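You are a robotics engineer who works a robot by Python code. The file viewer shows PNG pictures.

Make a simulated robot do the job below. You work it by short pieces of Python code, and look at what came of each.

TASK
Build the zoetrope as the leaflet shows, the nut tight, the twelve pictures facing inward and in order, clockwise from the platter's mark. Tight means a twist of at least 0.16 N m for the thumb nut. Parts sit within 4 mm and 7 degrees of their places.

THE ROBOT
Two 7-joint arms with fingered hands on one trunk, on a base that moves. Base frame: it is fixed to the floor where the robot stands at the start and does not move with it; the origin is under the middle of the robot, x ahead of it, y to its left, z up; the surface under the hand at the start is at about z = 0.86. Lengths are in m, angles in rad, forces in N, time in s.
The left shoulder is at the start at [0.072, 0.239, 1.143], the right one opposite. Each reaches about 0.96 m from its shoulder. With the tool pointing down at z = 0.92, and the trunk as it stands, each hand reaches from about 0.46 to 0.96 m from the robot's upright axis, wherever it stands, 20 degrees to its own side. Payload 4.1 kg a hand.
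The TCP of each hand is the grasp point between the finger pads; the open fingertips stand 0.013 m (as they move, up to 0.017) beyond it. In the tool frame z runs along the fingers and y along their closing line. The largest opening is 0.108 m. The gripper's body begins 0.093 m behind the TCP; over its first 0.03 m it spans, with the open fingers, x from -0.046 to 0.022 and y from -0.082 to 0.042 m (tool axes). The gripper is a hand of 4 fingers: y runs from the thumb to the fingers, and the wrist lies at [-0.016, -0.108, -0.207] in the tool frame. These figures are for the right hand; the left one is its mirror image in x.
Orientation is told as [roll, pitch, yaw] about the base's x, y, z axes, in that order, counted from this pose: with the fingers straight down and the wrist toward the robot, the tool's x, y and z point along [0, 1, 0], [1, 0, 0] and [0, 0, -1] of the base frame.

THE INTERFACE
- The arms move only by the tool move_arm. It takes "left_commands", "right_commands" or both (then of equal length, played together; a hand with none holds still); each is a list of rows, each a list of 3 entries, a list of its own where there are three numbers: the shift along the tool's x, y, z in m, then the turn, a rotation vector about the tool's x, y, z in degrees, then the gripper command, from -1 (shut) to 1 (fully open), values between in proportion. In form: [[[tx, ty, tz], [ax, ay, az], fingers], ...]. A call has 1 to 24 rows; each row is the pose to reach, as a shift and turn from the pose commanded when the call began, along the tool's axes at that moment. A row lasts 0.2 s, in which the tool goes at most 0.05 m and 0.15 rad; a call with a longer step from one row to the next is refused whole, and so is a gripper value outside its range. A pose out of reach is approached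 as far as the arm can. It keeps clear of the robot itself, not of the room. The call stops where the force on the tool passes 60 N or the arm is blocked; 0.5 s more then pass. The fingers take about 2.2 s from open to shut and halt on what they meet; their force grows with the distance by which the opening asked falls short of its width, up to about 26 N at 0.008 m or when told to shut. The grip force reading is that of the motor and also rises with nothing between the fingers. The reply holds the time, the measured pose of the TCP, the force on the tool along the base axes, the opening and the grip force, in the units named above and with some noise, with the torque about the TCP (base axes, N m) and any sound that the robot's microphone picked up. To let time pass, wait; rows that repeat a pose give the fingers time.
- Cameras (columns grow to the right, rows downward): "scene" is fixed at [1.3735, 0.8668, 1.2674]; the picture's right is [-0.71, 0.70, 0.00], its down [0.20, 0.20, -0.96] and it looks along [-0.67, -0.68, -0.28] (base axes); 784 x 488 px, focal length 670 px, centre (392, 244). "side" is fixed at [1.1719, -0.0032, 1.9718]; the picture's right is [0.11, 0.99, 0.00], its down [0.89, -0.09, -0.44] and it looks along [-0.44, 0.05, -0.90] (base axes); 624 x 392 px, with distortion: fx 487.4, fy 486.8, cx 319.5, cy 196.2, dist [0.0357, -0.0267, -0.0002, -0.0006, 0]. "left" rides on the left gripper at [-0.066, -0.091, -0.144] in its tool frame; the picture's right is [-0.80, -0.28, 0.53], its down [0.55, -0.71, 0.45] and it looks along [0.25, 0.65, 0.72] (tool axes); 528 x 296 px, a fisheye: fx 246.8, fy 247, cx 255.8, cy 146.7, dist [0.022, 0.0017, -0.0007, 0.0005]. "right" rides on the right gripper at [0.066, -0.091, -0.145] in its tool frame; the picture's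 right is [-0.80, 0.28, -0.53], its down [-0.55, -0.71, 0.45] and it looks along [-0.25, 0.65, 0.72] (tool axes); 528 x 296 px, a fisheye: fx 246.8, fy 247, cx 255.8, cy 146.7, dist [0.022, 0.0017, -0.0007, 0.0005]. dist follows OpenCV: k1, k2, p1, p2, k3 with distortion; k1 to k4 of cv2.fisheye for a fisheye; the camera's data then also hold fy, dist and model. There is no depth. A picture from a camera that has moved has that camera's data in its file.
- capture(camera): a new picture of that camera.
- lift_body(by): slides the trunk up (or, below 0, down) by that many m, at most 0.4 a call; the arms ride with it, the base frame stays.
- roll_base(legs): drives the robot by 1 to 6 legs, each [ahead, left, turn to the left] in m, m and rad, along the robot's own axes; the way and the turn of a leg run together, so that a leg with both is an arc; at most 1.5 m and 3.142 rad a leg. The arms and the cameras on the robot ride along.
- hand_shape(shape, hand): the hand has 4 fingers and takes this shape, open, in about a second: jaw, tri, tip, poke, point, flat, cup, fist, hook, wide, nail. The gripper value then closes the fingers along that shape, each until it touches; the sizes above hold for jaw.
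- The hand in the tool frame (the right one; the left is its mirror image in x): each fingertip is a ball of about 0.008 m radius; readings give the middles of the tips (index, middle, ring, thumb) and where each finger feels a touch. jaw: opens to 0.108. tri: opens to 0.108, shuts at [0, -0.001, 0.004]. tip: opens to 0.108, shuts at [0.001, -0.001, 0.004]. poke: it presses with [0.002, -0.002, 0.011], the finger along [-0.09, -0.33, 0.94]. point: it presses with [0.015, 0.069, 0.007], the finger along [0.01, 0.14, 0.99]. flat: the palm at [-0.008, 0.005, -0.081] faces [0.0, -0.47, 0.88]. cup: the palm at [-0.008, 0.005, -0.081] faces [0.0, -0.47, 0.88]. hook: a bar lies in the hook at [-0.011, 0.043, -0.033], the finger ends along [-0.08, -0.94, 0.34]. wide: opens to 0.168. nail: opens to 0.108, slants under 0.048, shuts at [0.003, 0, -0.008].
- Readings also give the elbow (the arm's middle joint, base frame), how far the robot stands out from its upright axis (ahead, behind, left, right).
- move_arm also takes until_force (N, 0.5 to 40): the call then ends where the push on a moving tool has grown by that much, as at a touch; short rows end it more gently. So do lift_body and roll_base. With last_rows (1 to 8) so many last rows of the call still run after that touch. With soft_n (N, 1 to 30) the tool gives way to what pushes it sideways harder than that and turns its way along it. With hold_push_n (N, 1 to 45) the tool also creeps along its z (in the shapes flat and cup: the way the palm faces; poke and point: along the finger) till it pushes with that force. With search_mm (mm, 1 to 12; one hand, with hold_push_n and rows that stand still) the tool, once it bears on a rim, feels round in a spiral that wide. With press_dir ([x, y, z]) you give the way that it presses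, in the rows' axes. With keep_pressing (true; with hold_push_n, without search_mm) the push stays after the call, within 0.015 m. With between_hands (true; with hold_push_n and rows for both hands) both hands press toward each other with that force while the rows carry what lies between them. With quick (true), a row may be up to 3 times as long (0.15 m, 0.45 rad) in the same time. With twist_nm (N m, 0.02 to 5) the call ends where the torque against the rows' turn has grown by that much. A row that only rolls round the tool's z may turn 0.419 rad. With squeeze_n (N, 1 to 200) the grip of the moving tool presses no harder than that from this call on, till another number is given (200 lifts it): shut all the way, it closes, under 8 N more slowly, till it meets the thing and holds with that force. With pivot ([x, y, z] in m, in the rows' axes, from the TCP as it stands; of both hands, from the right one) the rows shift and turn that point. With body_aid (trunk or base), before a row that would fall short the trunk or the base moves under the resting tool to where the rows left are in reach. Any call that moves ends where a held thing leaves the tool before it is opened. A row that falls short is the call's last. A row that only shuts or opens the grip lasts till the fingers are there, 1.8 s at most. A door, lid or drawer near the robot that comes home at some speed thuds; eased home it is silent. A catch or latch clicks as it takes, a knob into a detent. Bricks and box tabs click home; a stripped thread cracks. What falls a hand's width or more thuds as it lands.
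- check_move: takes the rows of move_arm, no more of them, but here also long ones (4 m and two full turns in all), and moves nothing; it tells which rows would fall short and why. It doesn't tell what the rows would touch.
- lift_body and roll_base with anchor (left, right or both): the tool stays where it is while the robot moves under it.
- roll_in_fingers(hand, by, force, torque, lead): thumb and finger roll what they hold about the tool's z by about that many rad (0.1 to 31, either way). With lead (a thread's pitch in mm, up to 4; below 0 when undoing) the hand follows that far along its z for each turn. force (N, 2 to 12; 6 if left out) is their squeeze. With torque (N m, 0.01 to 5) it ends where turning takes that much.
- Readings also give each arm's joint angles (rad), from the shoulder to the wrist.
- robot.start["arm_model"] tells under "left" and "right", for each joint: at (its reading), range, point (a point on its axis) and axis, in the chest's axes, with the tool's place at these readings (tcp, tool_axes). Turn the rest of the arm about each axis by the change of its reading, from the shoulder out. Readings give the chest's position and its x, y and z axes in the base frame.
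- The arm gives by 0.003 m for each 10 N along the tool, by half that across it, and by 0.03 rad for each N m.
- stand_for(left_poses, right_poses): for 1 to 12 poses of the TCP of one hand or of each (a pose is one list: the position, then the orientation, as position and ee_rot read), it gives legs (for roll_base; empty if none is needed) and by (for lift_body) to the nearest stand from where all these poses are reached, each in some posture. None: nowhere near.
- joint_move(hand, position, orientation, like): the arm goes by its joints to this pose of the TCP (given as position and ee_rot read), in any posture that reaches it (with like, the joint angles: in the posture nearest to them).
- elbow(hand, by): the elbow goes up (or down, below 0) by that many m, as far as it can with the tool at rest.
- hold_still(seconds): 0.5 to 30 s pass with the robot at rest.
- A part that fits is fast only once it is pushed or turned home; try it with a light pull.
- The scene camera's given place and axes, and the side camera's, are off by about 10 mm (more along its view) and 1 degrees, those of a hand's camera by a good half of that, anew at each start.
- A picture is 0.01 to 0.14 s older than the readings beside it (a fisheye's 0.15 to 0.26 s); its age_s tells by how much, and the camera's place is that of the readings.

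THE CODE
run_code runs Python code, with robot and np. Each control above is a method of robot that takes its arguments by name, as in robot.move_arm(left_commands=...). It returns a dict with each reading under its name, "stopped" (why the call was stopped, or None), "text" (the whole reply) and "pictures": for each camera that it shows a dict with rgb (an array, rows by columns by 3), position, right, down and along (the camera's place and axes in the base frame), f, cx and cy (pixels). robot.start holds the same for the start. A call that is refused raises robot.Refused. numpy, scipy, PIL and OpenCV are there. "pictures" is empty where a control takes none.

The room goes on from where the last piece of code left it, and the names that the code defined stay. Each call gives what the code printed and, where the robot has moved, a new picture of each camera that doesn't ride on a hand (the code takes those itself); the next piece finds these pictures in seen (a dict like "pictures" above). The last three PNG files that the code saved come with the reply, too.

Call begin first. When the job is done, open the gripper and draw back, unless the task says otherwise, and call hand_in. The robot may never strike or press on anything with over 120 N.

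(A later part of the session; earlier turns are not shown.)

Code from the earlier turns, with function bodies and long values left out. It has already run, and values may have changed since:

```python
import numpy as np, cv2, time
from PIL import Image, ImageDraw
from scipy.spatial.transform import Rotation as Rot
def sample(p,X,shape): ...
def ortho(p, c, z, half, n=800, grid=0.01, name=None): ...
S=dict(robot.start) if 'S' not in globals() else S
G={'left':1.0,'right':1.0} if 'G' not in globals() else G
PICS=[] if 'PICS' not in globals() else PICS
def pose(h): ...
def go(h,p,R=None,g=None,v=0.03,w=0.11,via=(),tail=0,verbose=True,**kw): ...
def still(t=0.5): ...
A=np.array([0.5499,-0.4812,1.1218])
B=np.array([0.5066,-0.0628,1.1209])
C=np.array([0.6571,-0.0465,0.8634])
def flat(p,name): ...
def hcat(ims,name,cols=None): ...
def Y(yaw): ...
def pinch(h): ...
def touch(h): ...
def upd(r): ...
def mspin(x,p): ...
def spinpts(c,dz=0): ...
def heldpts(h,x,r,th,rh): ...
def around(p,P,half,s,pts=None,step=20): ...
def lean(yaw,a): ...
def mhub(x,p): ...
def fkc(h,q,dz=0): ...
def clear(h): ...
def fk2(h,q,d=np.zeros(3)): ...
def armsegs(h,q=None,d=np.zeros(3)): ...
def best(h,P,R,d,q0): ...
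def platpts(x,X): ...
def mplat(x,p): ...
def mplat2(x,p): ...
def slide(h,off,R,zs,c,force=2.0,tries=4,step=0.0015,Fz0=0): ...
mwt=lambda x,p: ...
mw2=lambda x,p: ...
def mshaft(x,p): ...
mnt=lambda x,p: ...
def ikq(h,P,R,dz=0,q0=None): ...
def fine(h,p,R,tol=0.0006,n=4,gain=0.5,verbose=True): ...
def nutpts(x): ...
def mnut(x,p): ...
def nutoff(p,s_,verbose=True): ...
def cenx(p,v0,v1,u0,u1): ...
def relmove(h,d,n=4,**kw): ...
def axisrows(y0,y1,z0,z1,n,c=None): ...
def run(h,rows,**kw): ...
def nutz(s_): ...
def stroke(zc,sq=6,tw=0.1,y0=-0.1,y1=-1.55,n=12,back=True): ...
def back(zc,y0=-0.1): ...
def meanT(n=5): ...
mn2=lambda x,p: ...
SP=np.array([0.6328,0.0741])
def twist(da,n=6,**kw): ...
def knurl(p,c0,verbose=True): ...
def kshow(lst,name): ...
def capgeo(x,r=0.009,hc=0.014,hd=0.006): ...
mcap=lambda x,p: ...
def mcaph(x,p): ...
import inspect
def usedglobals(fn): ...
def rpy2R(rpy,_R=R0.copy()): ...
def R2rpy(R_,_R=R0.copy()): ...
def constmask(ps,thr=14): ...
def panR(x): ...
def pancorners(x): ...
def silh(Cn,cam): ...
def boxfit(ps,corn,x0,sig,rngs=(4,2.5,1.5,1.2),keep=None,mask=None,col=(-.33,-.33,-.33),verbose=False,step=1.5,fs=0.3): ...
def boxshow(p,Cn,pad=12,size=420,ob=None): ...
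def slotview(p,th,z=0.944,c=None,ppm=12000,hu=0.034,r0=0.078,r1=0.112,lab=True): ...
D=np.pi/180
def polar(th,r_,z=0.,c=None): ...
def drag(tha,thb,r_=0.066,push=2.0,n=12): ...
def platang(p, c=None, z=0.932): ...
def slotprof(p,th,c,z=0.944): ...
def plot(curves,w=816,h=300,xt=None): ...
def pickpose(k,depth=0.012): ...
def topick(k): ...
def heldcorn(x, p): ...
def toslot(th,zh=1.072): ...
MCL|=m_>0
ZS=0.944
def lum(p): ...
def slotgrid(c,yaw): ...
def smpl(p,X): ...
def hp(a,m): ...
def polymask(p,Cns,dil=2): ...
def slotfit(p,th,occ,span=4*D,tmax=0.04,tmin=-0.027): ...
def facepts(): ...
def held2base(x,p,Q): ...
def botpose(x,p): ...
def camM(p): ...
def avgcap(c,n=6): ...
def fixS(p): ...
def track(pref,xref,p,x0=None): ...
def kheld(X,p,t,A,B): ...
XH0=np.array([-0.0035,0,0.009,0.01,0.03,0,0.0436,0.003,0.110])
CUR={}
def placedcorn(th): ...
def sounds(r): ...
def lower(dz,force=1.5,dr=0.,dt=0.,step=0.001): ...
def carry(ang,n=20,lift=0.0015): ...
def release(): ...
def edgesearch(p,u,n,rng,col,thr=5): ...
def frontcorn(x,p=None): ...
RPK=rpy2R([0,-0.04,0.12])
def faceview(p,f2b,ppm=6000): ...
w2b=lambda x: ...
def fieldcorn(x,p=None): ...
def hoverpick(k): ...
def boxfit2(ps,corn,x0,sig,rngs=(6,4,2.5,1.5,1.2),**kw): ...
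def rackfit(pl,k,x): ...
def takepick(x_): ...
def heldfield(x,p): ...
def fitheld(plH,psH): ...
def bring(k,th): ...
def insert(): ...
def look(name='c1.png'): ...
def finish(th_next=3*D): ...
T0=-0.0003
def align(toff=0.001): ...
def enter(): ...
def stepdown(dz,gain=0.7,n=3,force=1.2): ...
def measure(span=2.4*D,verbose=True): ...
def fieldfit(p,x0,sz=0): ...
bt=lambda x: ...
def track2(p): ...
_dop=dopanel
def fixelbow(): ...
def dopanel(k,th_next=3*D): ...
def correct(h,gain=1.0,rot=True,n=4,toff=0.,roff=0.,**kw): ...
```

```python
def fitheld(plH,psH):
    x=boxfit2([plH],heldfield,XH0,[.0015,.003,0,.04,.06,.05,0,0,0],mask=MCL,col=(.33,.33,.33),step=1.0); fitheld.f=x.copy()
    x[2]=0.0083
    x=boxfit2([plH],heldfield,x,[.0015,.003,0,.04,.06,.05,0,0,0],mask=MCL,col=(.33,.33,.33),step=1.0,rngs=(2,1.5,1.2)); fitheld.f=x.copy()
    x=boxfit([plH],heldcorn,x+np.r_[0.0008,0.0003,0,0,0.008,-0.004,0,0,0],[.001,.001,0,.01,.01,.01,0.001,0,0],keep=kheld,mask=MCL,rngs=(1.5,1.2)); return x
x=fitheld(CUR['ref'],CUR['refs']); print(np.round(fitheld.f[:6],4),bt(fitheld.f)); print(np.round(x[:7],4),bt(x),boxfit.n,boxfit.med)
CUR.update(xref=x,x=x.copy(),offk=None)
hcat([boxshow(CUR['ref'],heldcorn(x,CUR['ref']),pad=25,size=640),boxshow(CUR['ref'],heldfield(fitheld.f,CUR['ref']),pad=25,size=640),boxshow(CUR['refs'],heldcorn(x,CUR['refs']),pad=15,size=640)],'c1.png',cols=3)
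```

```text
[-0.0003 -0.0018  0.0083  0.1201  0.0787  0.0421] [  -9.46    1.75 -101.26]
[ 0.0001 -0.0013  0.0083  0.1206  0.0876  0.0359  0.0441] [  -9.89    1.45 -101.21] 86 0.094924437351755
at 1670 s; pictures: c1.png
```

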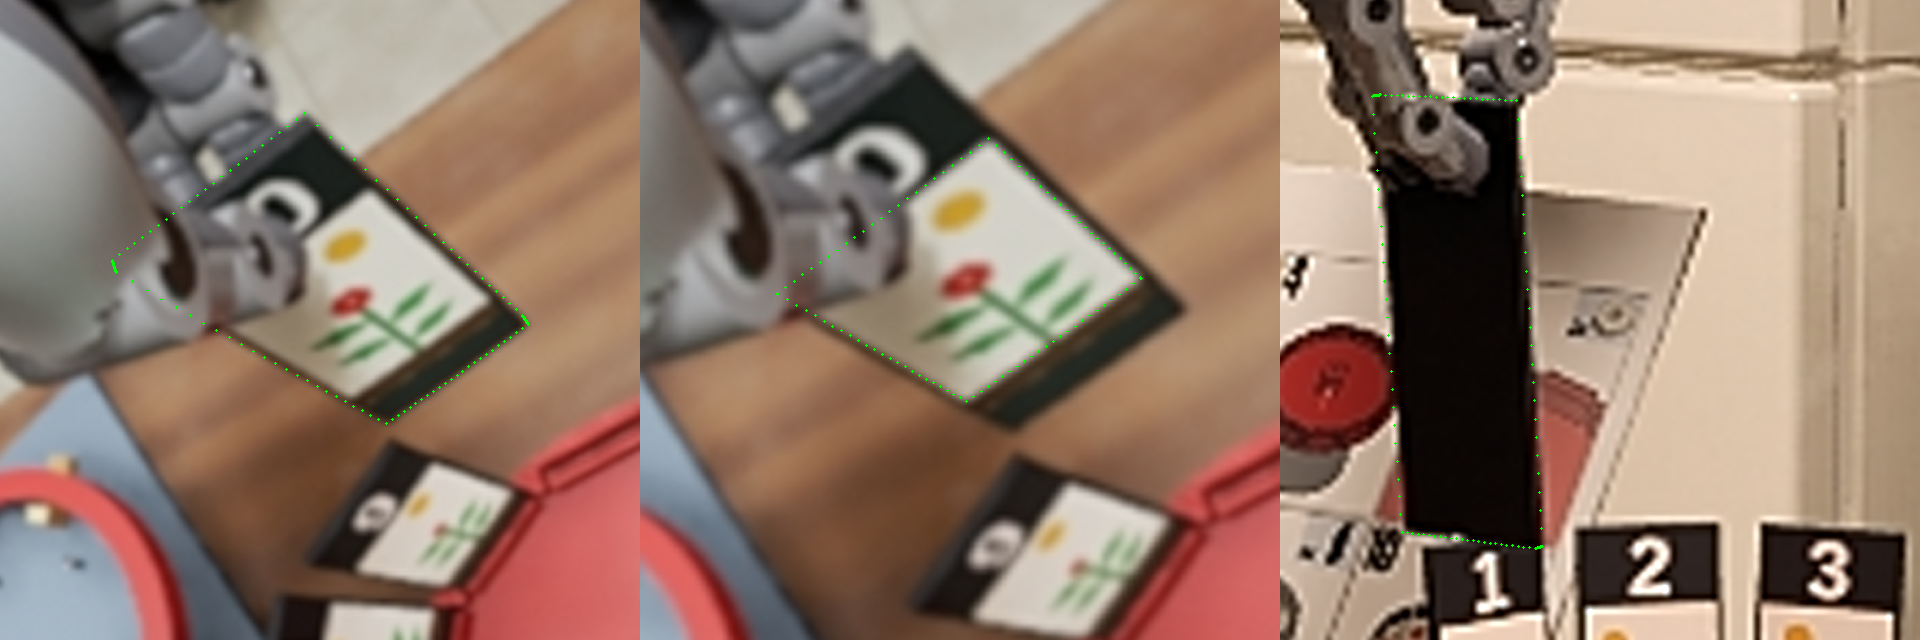

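```python
print(touch('left'),S['left_fingertips'])
fixelbow()
def bring(k,th):
    Pn,Rn=pose('left'); Rw=rpy2R([0,-0.05,th]); top=polar(th,0.1005,0)
    way=[(np.array([Pn[0],Pn[1],1.105]),Rn),(np.array([0.58,0.28,1.165]),RPK),(top+[0,0,1.17],Rw)]
    go('left',way[-1][0],Rw,v=0.022,via=way[:-1],tail=1,verbose=False)
    if not -1.85<S['left_joint angles'][2]<-1.2: fixelbow()
    still(0.5); plH=avgcap('left',3); psH=avgcap('scene',3); psH['S']=plH['S']
    x=fitheld(plH,psH); CUR.update(ref=plH,refs=psH,xref=x,x=x.copy(),th=th,k=k); print('  held',np.round(x[:7],4),boxfit.n,round(boxfit.med,2),'q',S['left_joint angles'])
    if boxfit.n<50 or np.abs(x[3:6]).max()>0.16: raise RuntimeError('held fit doubtful')
measure(span=6*D); align(0.001); enter(); finish(); still(0.5); look()
```

```text
[[-0.0101, 0.0008, 0.0041], [0.0093, -0.0012, 0.0031], None, [-0.0003, -0.0038, 0.0028]] [[-0.0098, 0.0072, 0.0036], [0.0081, 0.0054, 0.0038], [0.0272, -0.0049, -0.0712], [-0.0009, -0.0101, 0.0036]]
  elbow [1.374, 0.26, -0.948, 1.072, 0.658, -1.396, 1.044] -> [1.597, 0.401, -1.457, 1.143, 1.049, -1.162, 1.281] [0.3963, 0.3361, 1.364] [0.497 0.497 0.262 0.262 0.302]
  t 0.93 r 0.87 h 124.2 | yaw 0.130 lean 0.039 roll -0.004 | th 1.85 R 96.1 ncc 0.95 trk 0.015
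  t -0.53 r 0.56 h 113.6 | yaw 0.018 lean 0.008 roll 0.009 | th 1.99 R 95.3 ncc 0.96 trk 0.013
  t 0.26 r 0.36 h 14.3 | yaw 0.015 lean 0.007 roll 0.009 | th 2.25 R 94.9 ncc 0.93 trk 0.015
  t -1.00 r -0.20 h 3.6 | yaw 0.008 lean 0.003 roll 0.007 | th 2.22 R 96.1 ncc 0.96 trk 0.015
  lowered 1.8 [0.5, -0.7, -0.5] []
  t -0.21 r -0.53 h 1.6 | yaw 0.011 lean 0.002 roll 0.009 | th 1.71 R 96.6 ncc 0.95 trk 0.016
  lowered 2.7 [-0.3, 0.3, -0.5] []
  t -1.11 r 0.67 h -1.4 | yaw 0.010 lean 0.002 roll 0.008 | th 1.40 R 94.2 ncc 0.96 trk 0.016
  lowered 0.7 [0.3, -0.8, -0.1] []
  t -0.06 r 0.74 h -1.9 | yaw 0.013 lean 0.004 roll 0.008 | th 1.87 R 95.8 ncc 0.95 trk 0.010
  lowered 2.7 [0.1, 0.4, -0.1] []
  t -0.36 r 0.06 h -4.4 | yaw 0.011 lean 0.007 roll 0.010 | th 2.32 R 96.7 ncc 0.95 trk 0.010
  lowered 1.4 [0.2, -0.2, -0.4] []
  t -0.16 r -0.37 h -6.0 | yaw 0.004 lean -0.002 roll 0.009 | th 1.46 R 95.8 ncc 0.94 trk 0.017
  lowered 8.4 [0.4, -0.1, 0.4] ["stopped in row 10 (left hand): the force on the tool changed by as much as was asked; the commanded pose now lies on the row's line, as far along as the tool got"]
  floor at -14.4
rel [0.5 0.5 2.8] None
  t 0.13 r 0.44 h -11.7 | yaw 0.007 lean -0.000 roll -0.001 | th 1.23 R 93.5 ncc 0.96 trk 0.020
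  carried [-0.  -0.3 -0.8] [0.4, 0.4, 0.3] []
  t -0.14 r 0.86 h -11.1 | yaw 0.014 lean -0.005 roll -0.017 | th 32.66 R 93.4 ncc 0.97 trk 0.010
  lowered 2.8 [0.6, 1.1, 0.5] ["stopped in row 7 (left hand): the force on the tool changed by as much as was asked; the commanded pose now lies on the row's line, as far along as the tool got"]
at 1705 s; pictures: scene, side, c1.png
```

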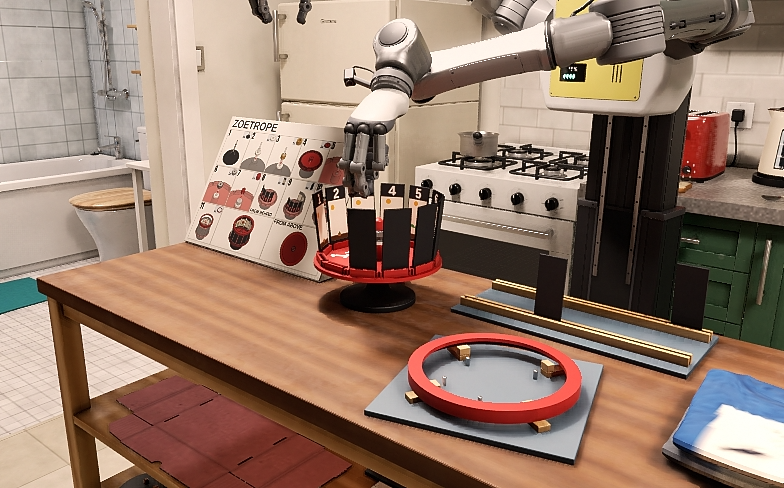

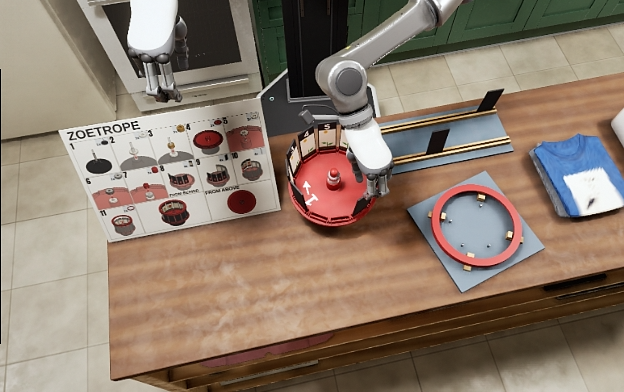

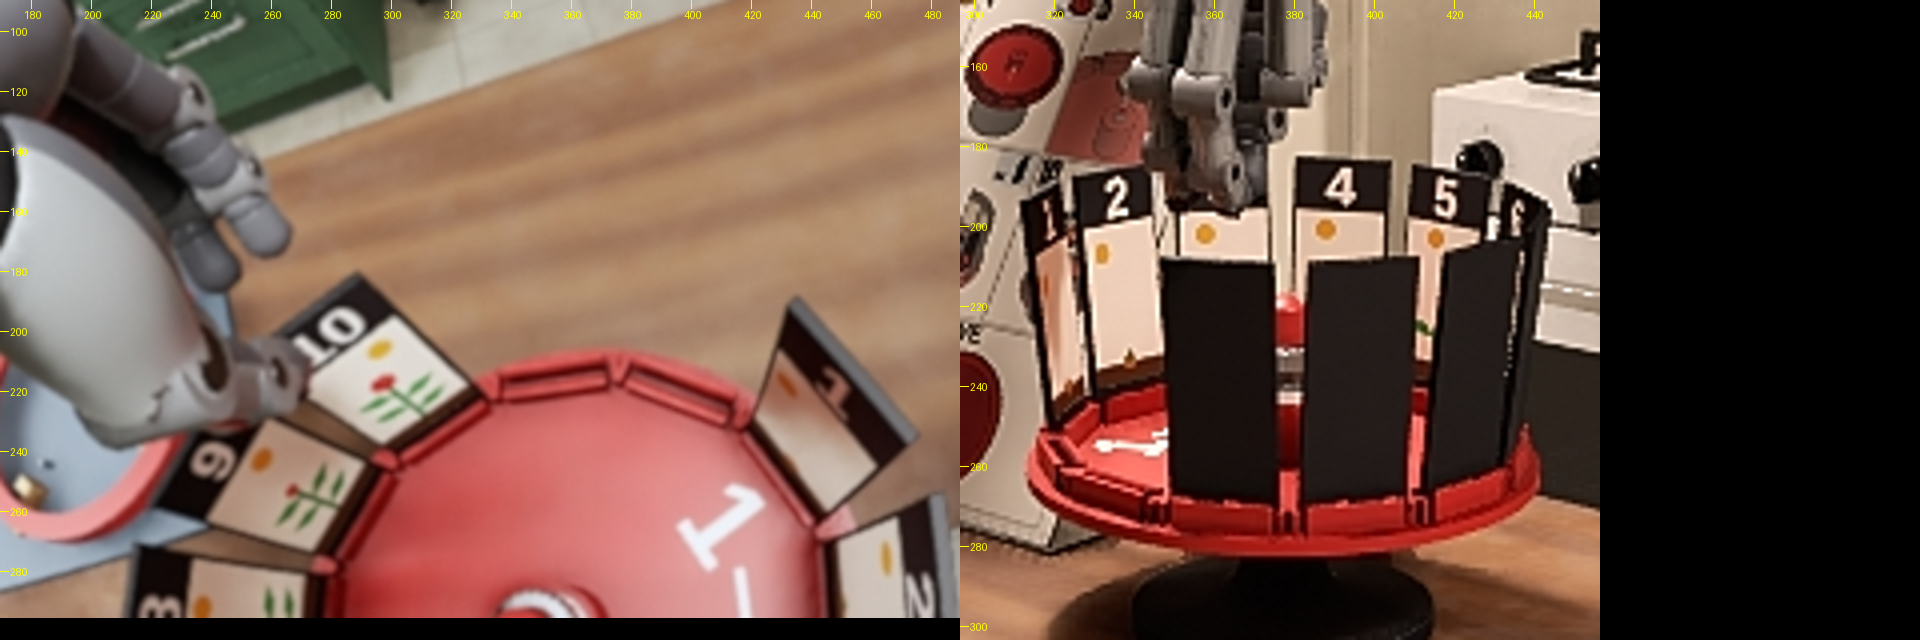

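```python
dopanel(11)
Pn,Rn=pose('left')
x_=hoverpick(12); takepick(x_); bring(12,3*D); measure(span=6*D); look()
```

```text
panel 11 shift [-6.6 -0.2] lean -0.085 n 95 q [1.087, 1.136, -1.492, 2.082, 0.525, -1.152, 1.644]
fine left [-0.5 -0.   0.2] rot 0.002 n 1 t 1712.9
  grip [0.45, 0.09, 0.02] 7.9 [[-0.0086, -0.0005, 0.0033], [0.0096, -0.0015, 0.0036], None, [-0.0007, -0.0043, 0.003]]
  lifted [0.7, -0.1, -0.1] []
  held [-0.0033 -0.001   0.0083  0.1259  0.0343  0.0365  0.0437] 81 0.1 q [1.562, 0.396, -1.415, 1.154, 0.99, -1.189, 1.283]
  t -2.17 r 3.64 h 123.9 | yaw 0.150 lean -0.021 roll 0.038 | th 2.77 R 95.0 ncc 0.95 trk 0.019
  t 0.49 r -0.46 h 112.9 | yaw 0.002 lean 0.015 roll 0.001 | th 2.72 R 95.4 ncc 0.96 trk 0.020
  t 0.68 r 3.40 h 14.1 | yaw -0.001 lean -0.004 roll 0.004 | th 3.25 R 94.1 ncc 0.91 trk 0.018
  t 0.96 r 1.66 h 3.9 | yaw 0.011 lean -0.008 roll -0.009 | th 3.25 R 94.6 ncc 0.96 trk 0.017
  lowered 3.8 [-0.6, -0.1, -0.2] []
  t 0.33 r 1.30 h 0.2 | yaw 0.012 lean -0.012 roll -0.009 | th 3.06 R 95.0 ncc 0.94 trk 0.014
  lowered -0.1 [-0.3, 0.4, -0.6] []
  t -0.44 r -0.61 h 0.4 | yaw 0.014 lean -0.007 roll -0.006 | th 2.78 R 94.2 ncc 0.95 trk 0.016
  lowered 1.9 [-0.4, 0.3, -0.1] []
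  t -0.11 r -0.64 h -1.5 | yaw 0.014 lean -0.005 roll -0.007 | th 2.42 R 94.2 ncc 0.94 trk 0.018
  lowered 2.9 [-0.6, 0.8, -0.1] []
  t -0.19 r -0.23 h -4.3 | yaw 0.013 lean -0.002 roll -0.008 | th 2.61 R 95.6 ncc 0.95 trk 0.016
  lowered 3.6 [0.3, 0.2, -0.3] []
  t -0.05 r -0.07 h -7.2 | yaw 0.007 lean 0.005 roll -0.010 | th 3.24 R 94.7 ncc 0.94 trk 0.016
  lowered 5.9 [-0.9, 0.8, 0.4] ["stopped in row 9 (left hand): the force on the tool changed by as much as was asked; the commanded pose now lies on the row's line, as far along as the tool got"]
  floor at -13.1
rel [0.4 1.  1.5] None
  t -0.26 r 0.34 h -11.5 | yaw -0.002 lean 0.014 roll -0.000 | th 3.46 R 94.1 ncc 0.94 trk 0.013
  carried [-1.  -0.8  0.7] [0.2, 0.2, -1.1] []
  t 0.54 r -0.77 h -7.9 | yaw -0.001 lean -0.003 roll -0.015 | th 33.07 R 93.8 ncc 0.96 trk 0.015
  lowered 4.3 [0.4, 0.3, 0.4] ["stopped in row 8 (left hand): the force on the tool changed by as much as was asked; the commanded pose now lies on the row's line, as far along as the tool got"]
panel 12 shift [3.1 0.5] lean 0.054 n 98 q [0.764, 1.614, -1.41, 2.272, 0.347, -0.831, 1.606]
fine left [ 0.5 -0.3  1.9] rot 0.004 n 1 t 1766.4
  grip [-0.27, 0.23, 0.18] 7.9 [[-0.01, 0.0008, 0.0045], [0.0092, 0.0005, 0.0039], None, [-0.0013, -0.0022, 0.0032]]
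  lifted [-0.2, 0.0, -1.3] []
  held [-0.0017  0.0007  0.0083  0.0614  0.0624 -0.0123  0.0435] 84 0.08 q [1.539, 0.384, -1.347, 1.136, 0.955, -1.223, 1.25]
  t 1.76 r 5.00 h 126.9 | yaw 0.080 lean -0.002 roll -0.016 | th 2.99 R 94.2 ncc 0.95 trk 0.016
at 1780 s; pictures: scene, side, p11.png, c1.png
```

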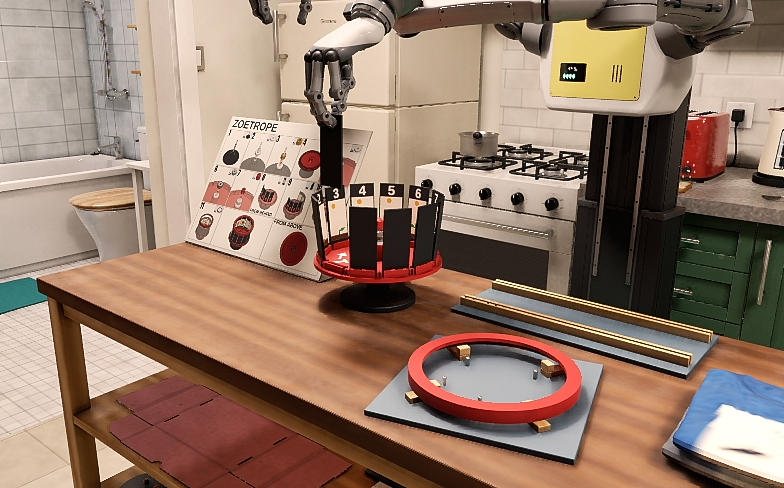

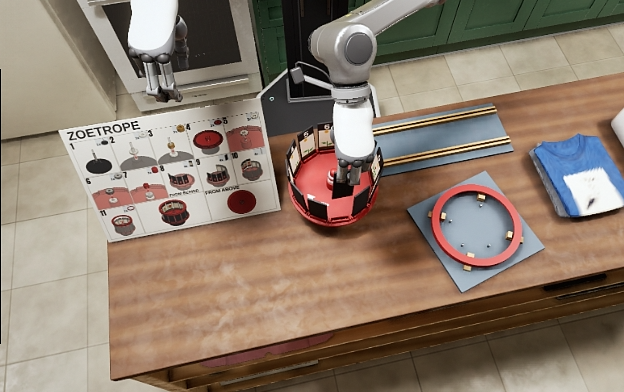

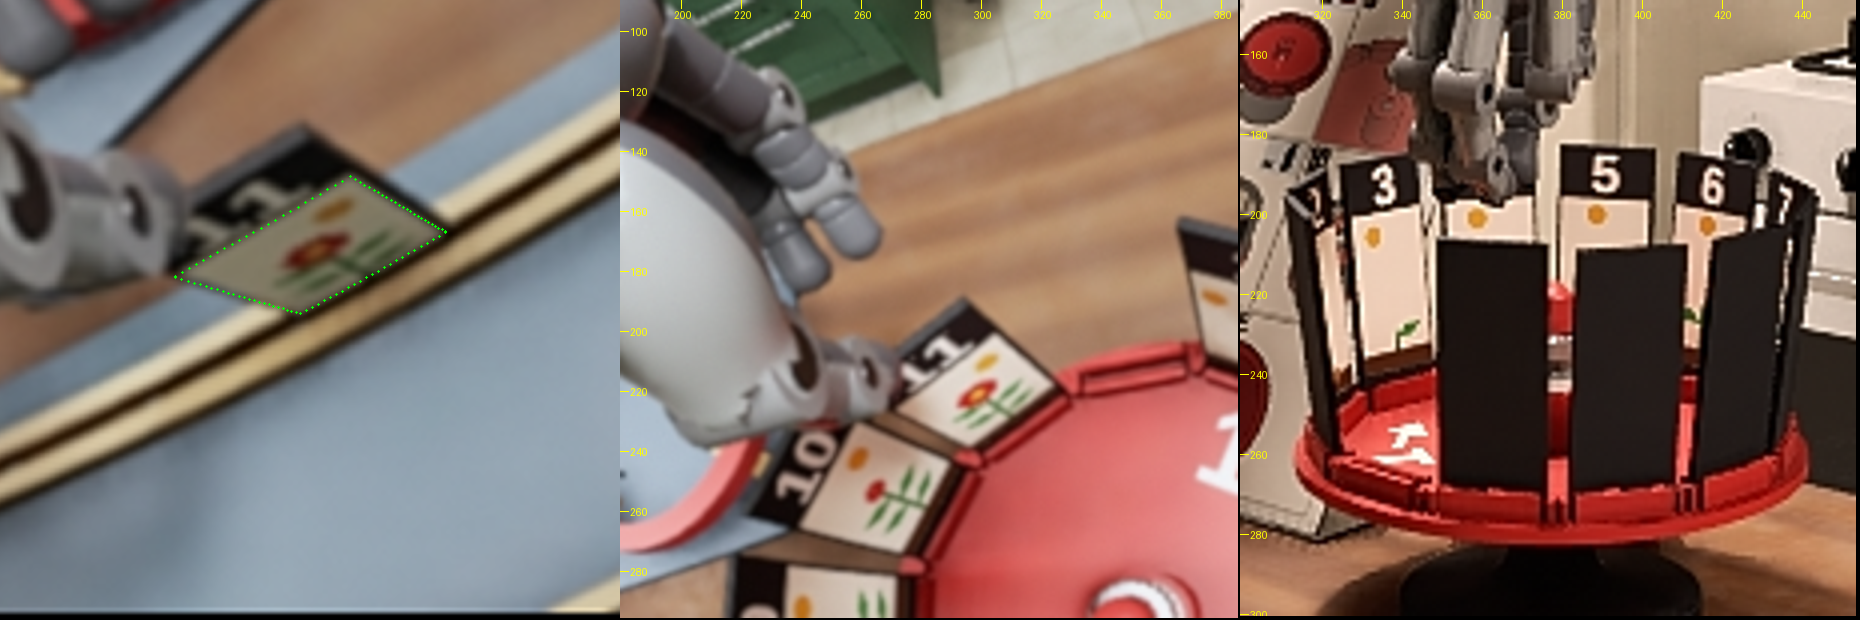

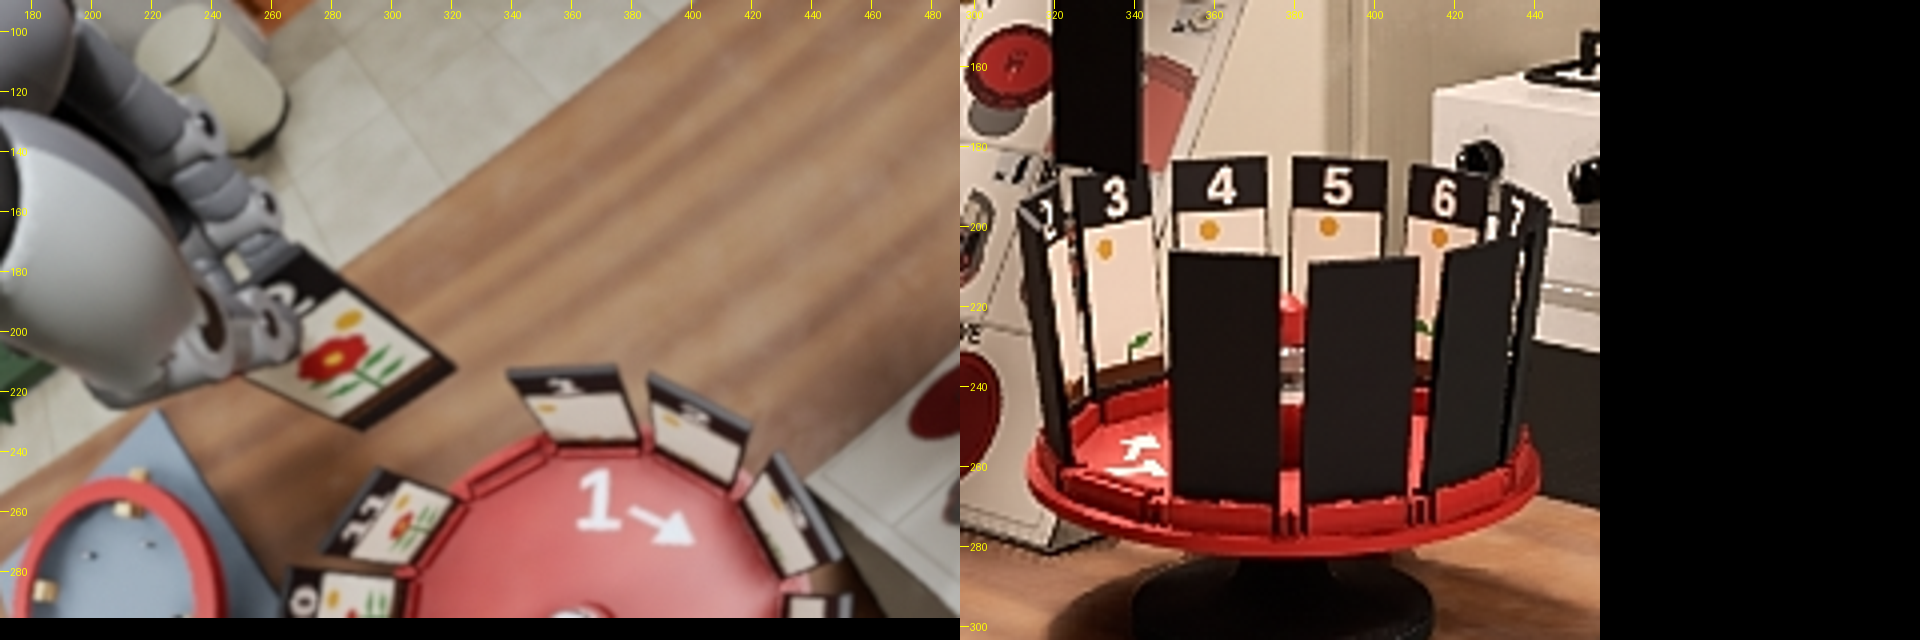

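```python
correct(0.113,n=5,toff=0,roff=0.002); measure()
correct(0.113,n=4,toff=0,roff=0.002); measure()
correct(0.06,n=14,toff=0,roff=0.002,rot=False,until_force=2.0); measure()
correct(0.014,n=12,toff=0,roff=0.0008,until_force=2.0); measure(); correct(0.003,n=6,toff=T0); measure(); enter(); finish(None); still(0.5); look()
```

```text
t 1.44 r 3.14 h 111.8 | yaw 0.004 lean -0.002 roll -0.015 | th 3.54 R 94.3 ncc 0.96 trk 0.015
  t 0.47 r 1.78 h 113.2 | yaw 0.005 lean 0.007 roll -0.008 | th 2.78 R 94.7 ncc 0.97 trk 0.016
  t -0.69 r 1.29 h 59.4 | yaw 0.012 lean 0.006 roll -0.008 | th 2.43 R 94.3 ncc 0.98 trk 0.015
  t -0.98 r 1.26 h 13.9 | yaw 0.002 lean 0.010 roll -0.003 | th 2.30 R 94.1 ncc 0.95 trk 0.019
  t -1.43 r 1.75 h 3.5 | yaw 0.003 lean -0.012 roll 0.007 | th 2.81 R 93.4 ncc 0.97 trk 0.018
  lowered 3.3 [0.7, -1.3, 1.4] []
  t -0.13 r 0.83 h 0.2 | yaw 0.005 lean -0.015 roll 0.010 | th 3.23 R 94.8 ncc 0.95 trk 0.016
  lowered 1.6 [-0.5, 0.3, -0.8] []
  t -0.86 r 0.38 h -1.3 | yaw 0.009 lean -0.015 roll 0.009 | th 3.15 R 94.4 ncc 0.94 trk 0.016
  lowered 1.9 [0.5, 0.5, -0.4] []
  t -0.37 r -0.04 h -3.2 | yaw 0.004 lean -0.001 roll 0.006 | th 2.61 R 92.8 ncc 0.92 trk 0.020
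  lowered 1.1 [0.1, -1.1, 0.5] []
  t -0.26 r -0.16 h -4.1 | yaw 0.010 lean -0.016 roll 0.009 | th 2.14 R 94.1 ncc 0.92 trk 0.019
  lowered 2.3 [-1.2, -0.5, 0.2] []
  t -0.85 r -0.00 h -6.5 | yaw 0.005 lean -0.009 roll 0.008 | th 2.59 R 93.4 ncc 0.95 trk 0.015
  lowered 6.5 [-0.3, -0.3, 0.5] ["stopped in row 10 (left hand): the force on the tool changed by as much as was asked; the commanded pose now lies on the row's line, as far along as the tool got"]
  floor at -13.0
rel [-0.2 -0.9  1.9] None
  t -0.55 r 0.11 h -11.0 | yaw 0.014 lean -0.005 roll 0.002 | th 1.48 R 94.2 ncc 0.96 trk 0.017
  lowered 2.4 [0.6, -0.2, -0.1] ["stopped in row 6 (left hand): the force on the tool changed by as much as was asked; the commanded pose now lies on the row's line, as far along as the tool got"]
at 1811 s; pictures: scene, side, c1.png
```

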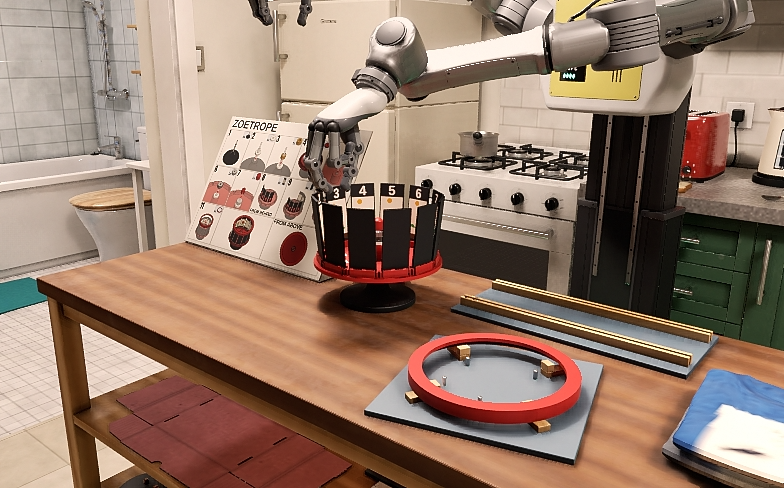

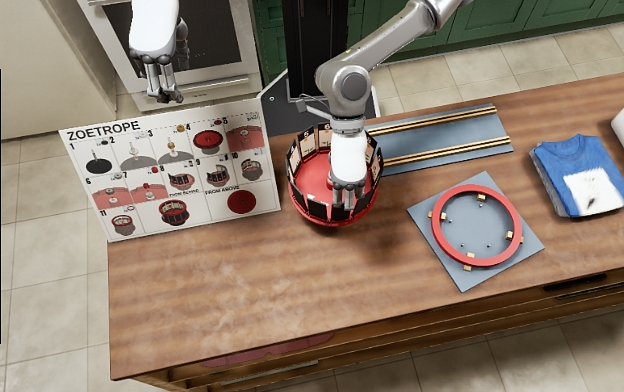

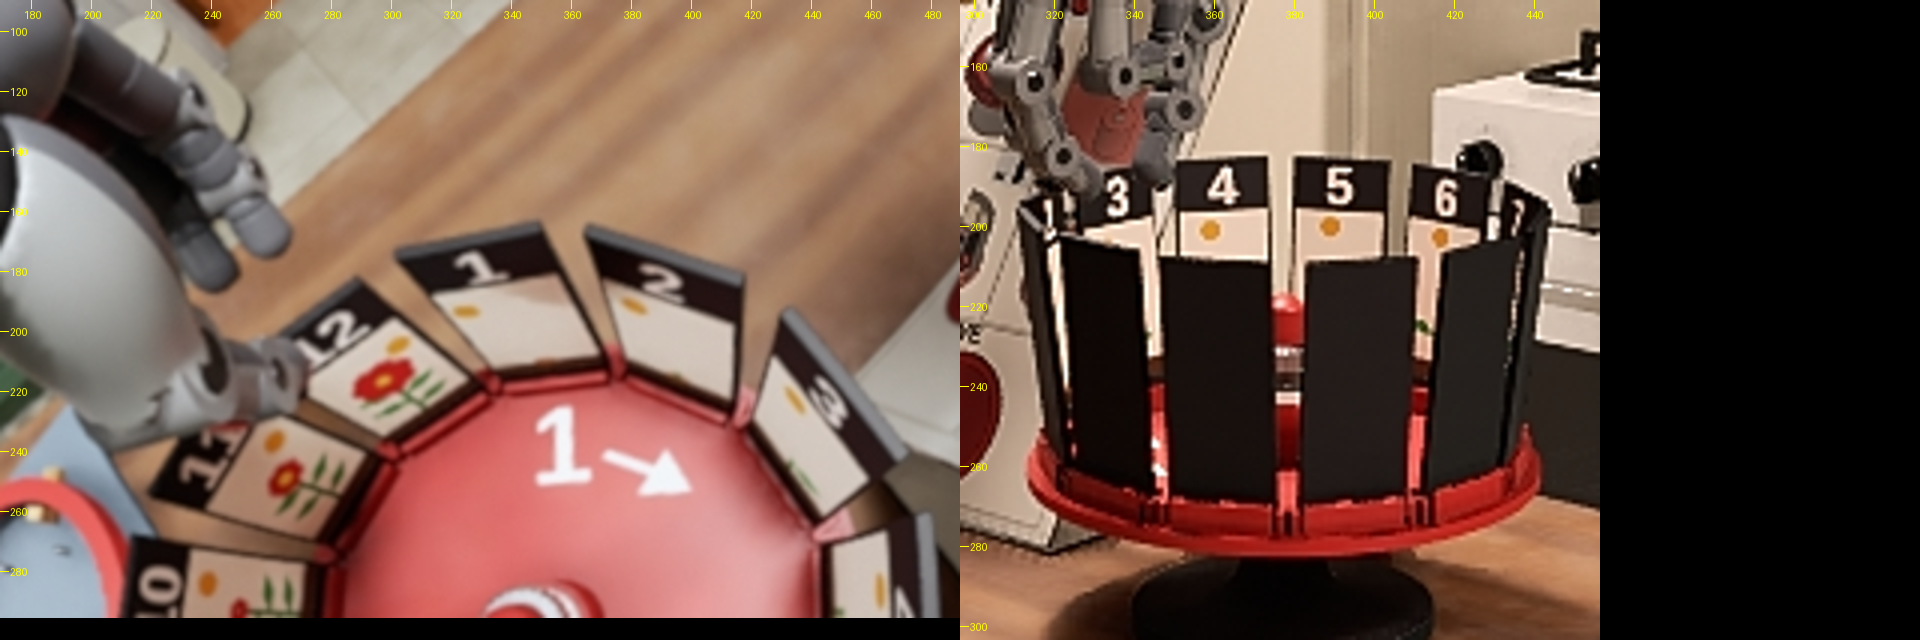

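```python
DV=[]
Pn,Rn=pose('left'); go('left',Pn+[0,0,0.04],Rn,v=0.015,verbose=False)
for p_,rp in [((0.68,0.19,1.14),(0,0.0,0.0)),((0.60,0.20,1.11),(0,0,0.0)),((0.63,0.11,1.13),(0,0.25,0.0))]:
    go('left',np.array(p_),rpy2R(rp),v=0.02); still(0.6); DV.append(avgcap('left',3)); print(S['left_joint angles'],clear('left'))
go('left',np.array([0.62,0.30,1.13]),Y(0),v=0.02)
DS=avgcap('scene',5); DD=avgcap('side',5)
hcat([ortho(p_,SP,1.042,0.125,n=900,grid=0.02) for p_ in DV+[DD]],'o.png',cols=2)
```

```text
left t 1814.1 p [0.6805, 0.191, 1.1398] rot [-0.005, -0.004, -0.006] F [-0.2, 0.7, -0.8] T [-0.05, 0.03, -0.02] w 0.0257 gf 0.2 stop: None
[1.382, 0.703, -1.299, 1.552, 0.93, -1.237, 1.237] [0.604 0.605 0.324 0.324 0.351]
 left t 1816.1 p [0.6014, 0.1989, 1.1102] rot [-0.003, 0.003, 0.005] F [-0.1, 0.1, -1.0] T [-0.03, 0.02, 0.01] w 0.0257 gf 0.1 stop: None
[1.279, 0.812, -1.295, 1.876, 0.822, -1.346, 1.421] [0.635 0.643 0.327 0.327 0.328]
 left t 1818.2 p [0.629, 0.1108, 1.1299] rot [0.001, 0.252, -0.004] F [-0.2, -0.3, -0.6] T [-0.03, 0.03, 0.01] w 0.0257 gf 0.0 stop: None
[1.435, 0.531, -1.243, 1.459, 1.155, -1.433, 1.222] [0.537 0.537 0.278 0.278 0.288]
 left t 1821.4 p [0.6185, 0.3021, 1.128] rot [0.001, 0.001, -0.001] F [0.4, 0.0, 0.1] T [0.02, 0.02, 0.0] w 0.0257 gf 0.0 stop: None
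at 1821 s; pictures: scene, side, o.png
```

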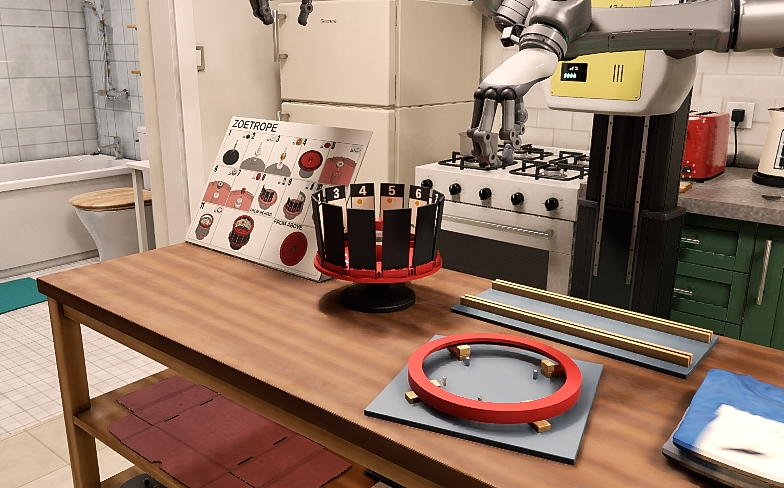

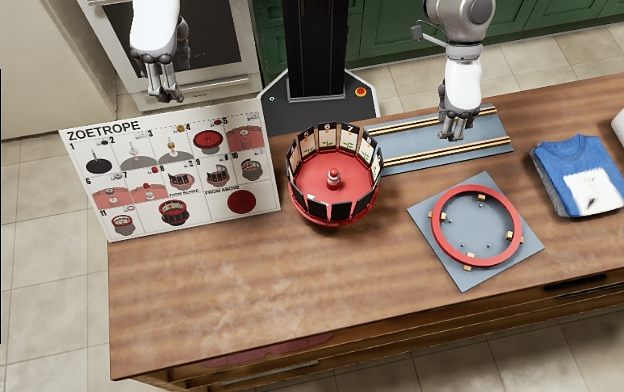

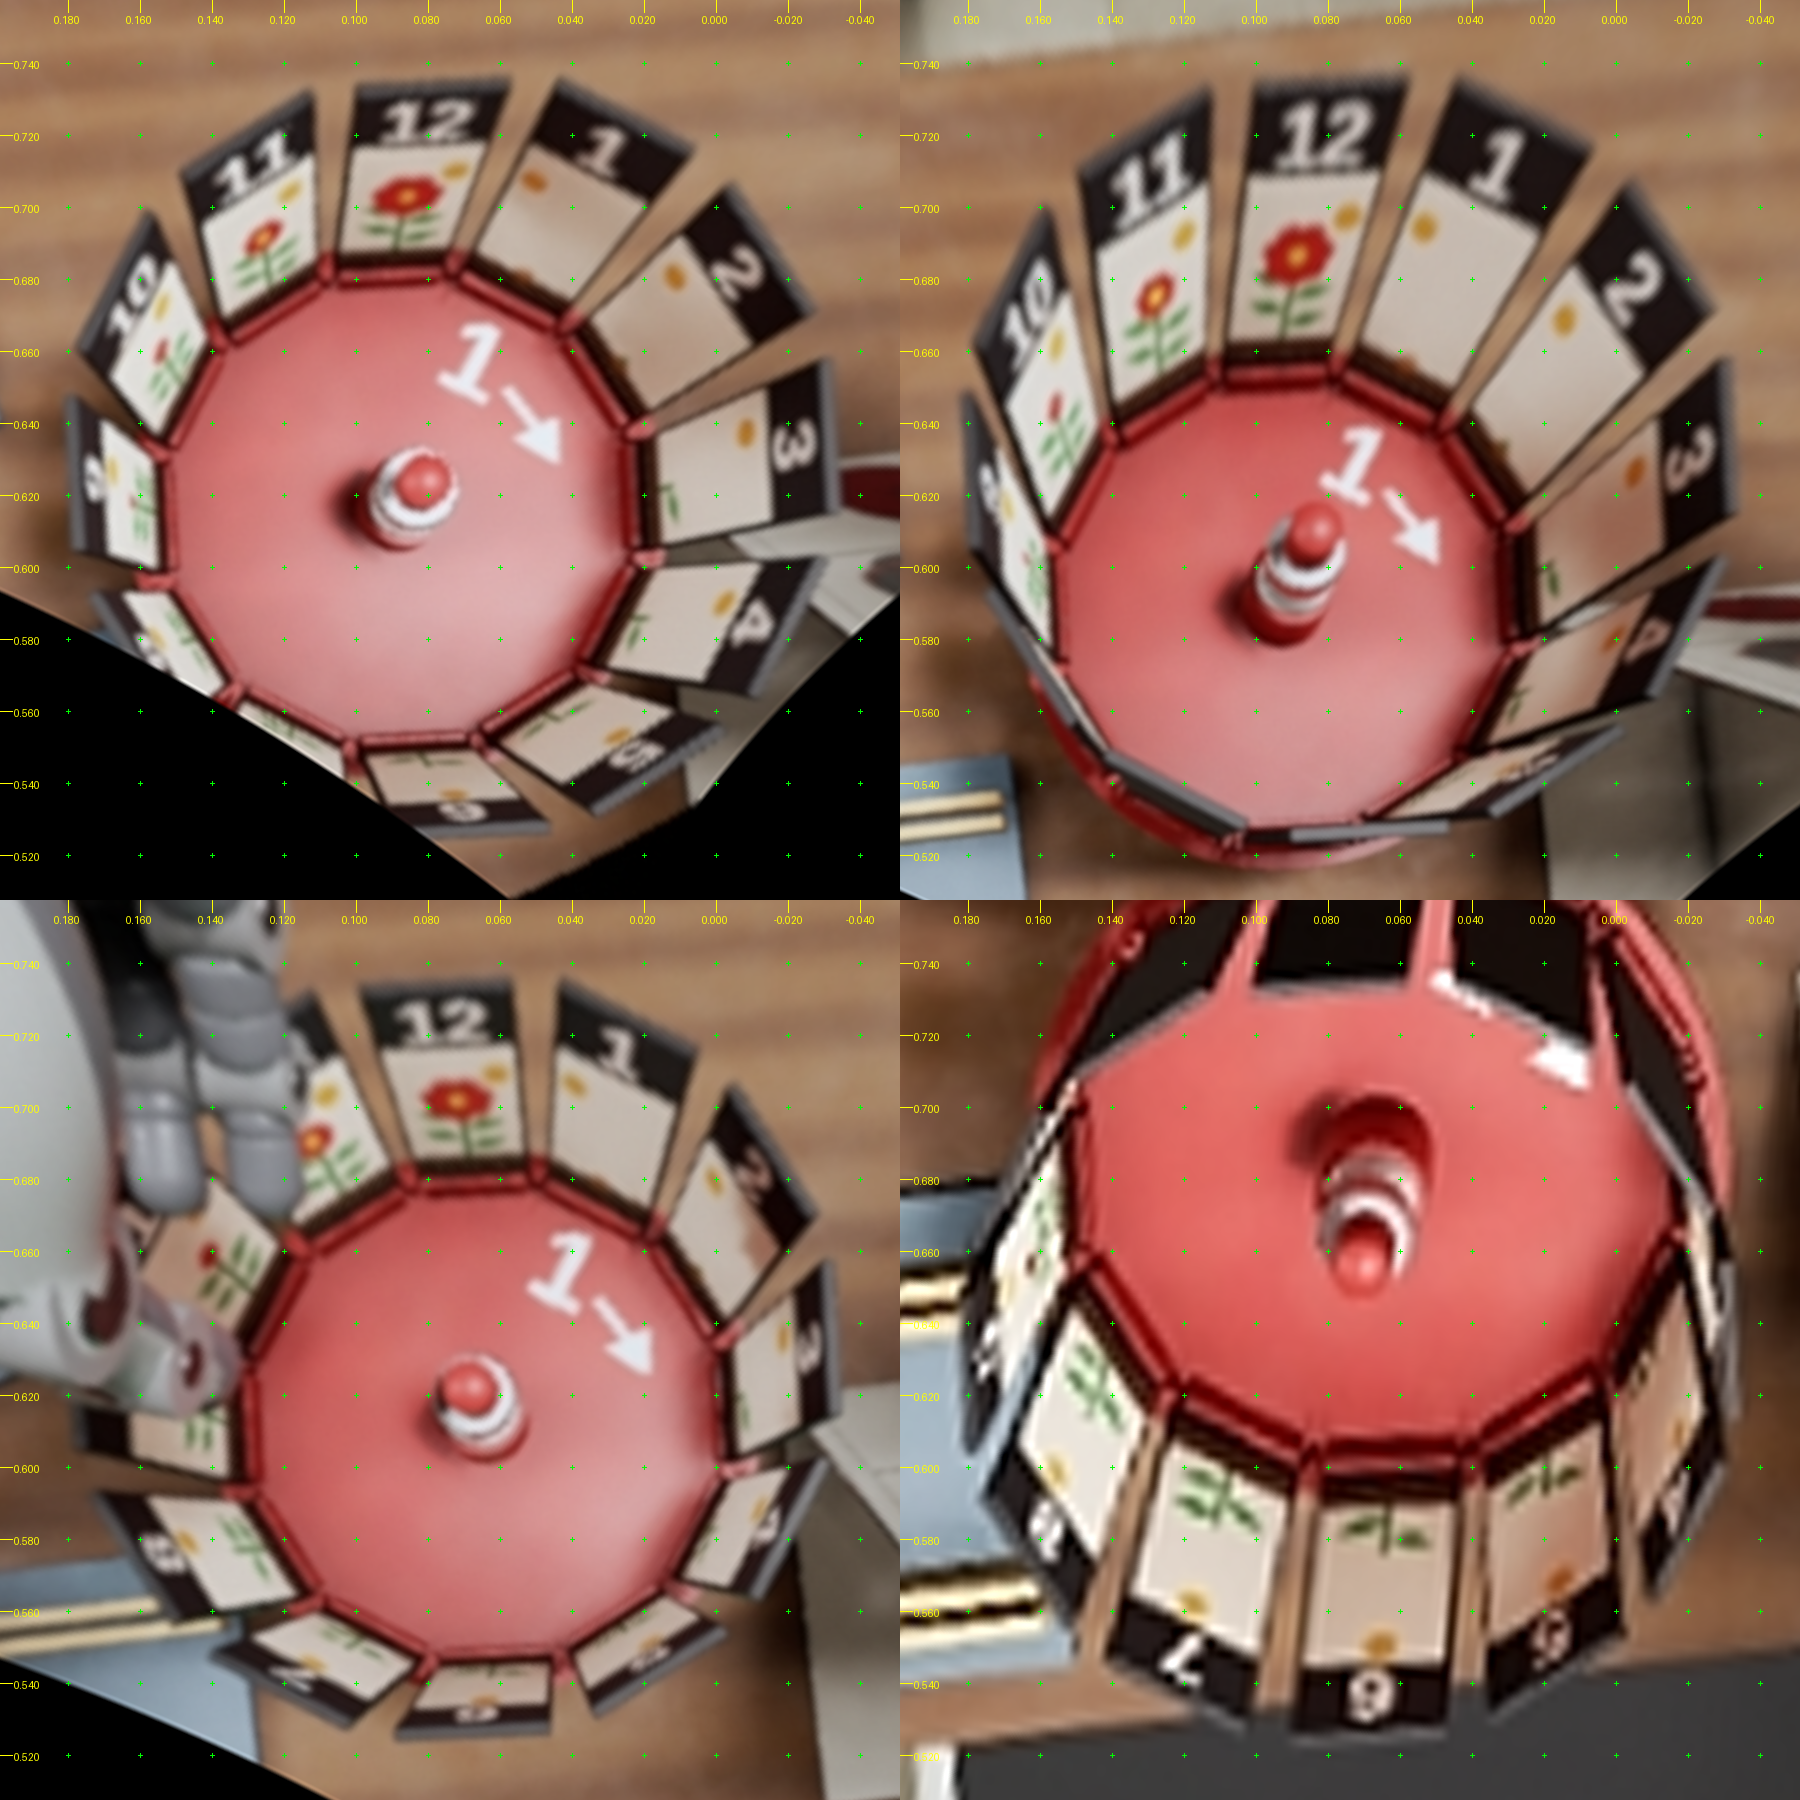

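```python
print(len(PICS))
for i,p_ in enumerate(PICS[:30]): print(i,p_.get('cam'),p_.get('tag'),np.round(p_['position'],3),np.round(p_['along'],2))
import os; print([f for f in os.listdir('.') if f.endswith('.png')][:80])
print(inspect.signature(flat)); print(A,B,C)
```

```text
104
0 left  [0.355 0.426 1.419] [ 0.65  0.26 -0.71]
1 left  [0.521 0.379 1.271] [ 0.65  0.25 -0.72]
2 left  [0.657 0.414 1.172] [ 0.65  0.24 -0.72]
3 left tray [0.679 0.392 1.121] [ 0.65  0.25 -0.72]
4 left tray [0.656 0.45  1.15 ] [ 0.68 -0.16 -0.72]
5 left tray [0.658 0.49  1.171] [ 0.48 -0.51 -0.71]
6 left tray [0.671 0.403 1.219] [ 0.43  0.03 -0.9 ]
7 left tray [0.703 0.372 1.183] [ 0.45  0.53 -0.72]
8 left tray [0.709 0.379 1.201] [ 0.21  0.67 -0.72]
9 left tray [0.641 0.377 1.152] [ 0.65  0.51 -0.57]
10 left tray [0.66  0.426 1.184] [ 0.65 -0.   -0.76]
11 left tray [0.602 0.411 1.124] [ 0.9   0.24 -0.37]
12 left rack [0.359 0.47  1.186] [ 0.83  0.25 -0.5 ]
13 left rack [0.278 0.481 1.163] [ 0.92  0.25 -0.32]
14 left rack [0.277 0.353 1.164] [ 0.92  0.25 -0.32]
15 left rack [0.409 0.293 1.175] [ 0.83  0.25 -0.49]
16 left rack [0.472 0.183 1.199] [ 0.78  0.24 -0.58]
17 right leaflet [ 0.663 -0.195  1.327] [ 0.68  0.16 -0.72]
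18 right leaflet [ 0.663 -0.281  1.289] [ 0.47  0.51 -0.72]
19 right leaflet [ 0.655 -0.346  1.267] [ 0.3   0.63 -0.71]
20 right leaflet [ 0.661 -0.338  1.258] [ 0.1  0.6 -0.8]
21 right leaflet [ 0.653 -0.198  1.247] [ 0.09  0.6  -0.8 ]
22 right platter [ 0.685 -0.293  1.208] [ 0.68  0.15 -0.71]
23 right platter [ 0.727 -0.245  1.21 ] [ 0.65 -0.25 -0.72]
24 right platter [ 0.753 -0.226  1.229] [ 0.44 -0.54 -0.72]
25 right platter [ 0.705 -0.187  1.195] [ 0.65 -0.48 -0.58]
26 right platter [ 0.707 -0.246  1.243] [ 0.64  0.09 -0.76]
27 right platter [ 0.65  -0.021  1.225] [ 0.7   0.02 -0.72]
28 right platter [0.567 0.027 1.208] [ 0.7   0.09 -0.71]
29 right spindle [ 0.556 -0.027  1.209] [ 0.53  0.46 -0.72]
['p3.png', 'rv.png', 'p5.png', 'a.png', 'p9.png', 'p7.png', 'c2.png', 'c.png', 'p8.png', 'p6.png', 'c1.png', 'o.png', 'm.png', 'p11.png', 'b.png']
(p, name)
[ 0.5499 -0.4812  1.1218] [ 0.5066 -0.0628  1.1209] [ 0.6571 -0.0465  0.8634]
at 1821 s; pictures: none, as the robot has not moved
```

```python
def leaf(p,u0,u1,v0,v1,ppm=4200):
    eu=(B-A)/np.linalg.norm(B-A); ev_=(C-B)-((C-B)@eu)*eu; ev_/=np.linalg.norm(ev_)
    a_,b_=np.meshgrid(np.arange(u0,u1,1/ppm),np.arange(v0,v1,1/ppm)); X=A+a_[...,None]*eu+b_[...,None]*ev_
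    return Image.fromarray(sample(p,X,a_.shape))
hcat([leaf(PICS[i],-0.01,0.43,0.0,0.31,2100) for i in (18,19,20,21)],'o.png',cols=2)
```

```text
at 1821 s; pictures: o.png
```

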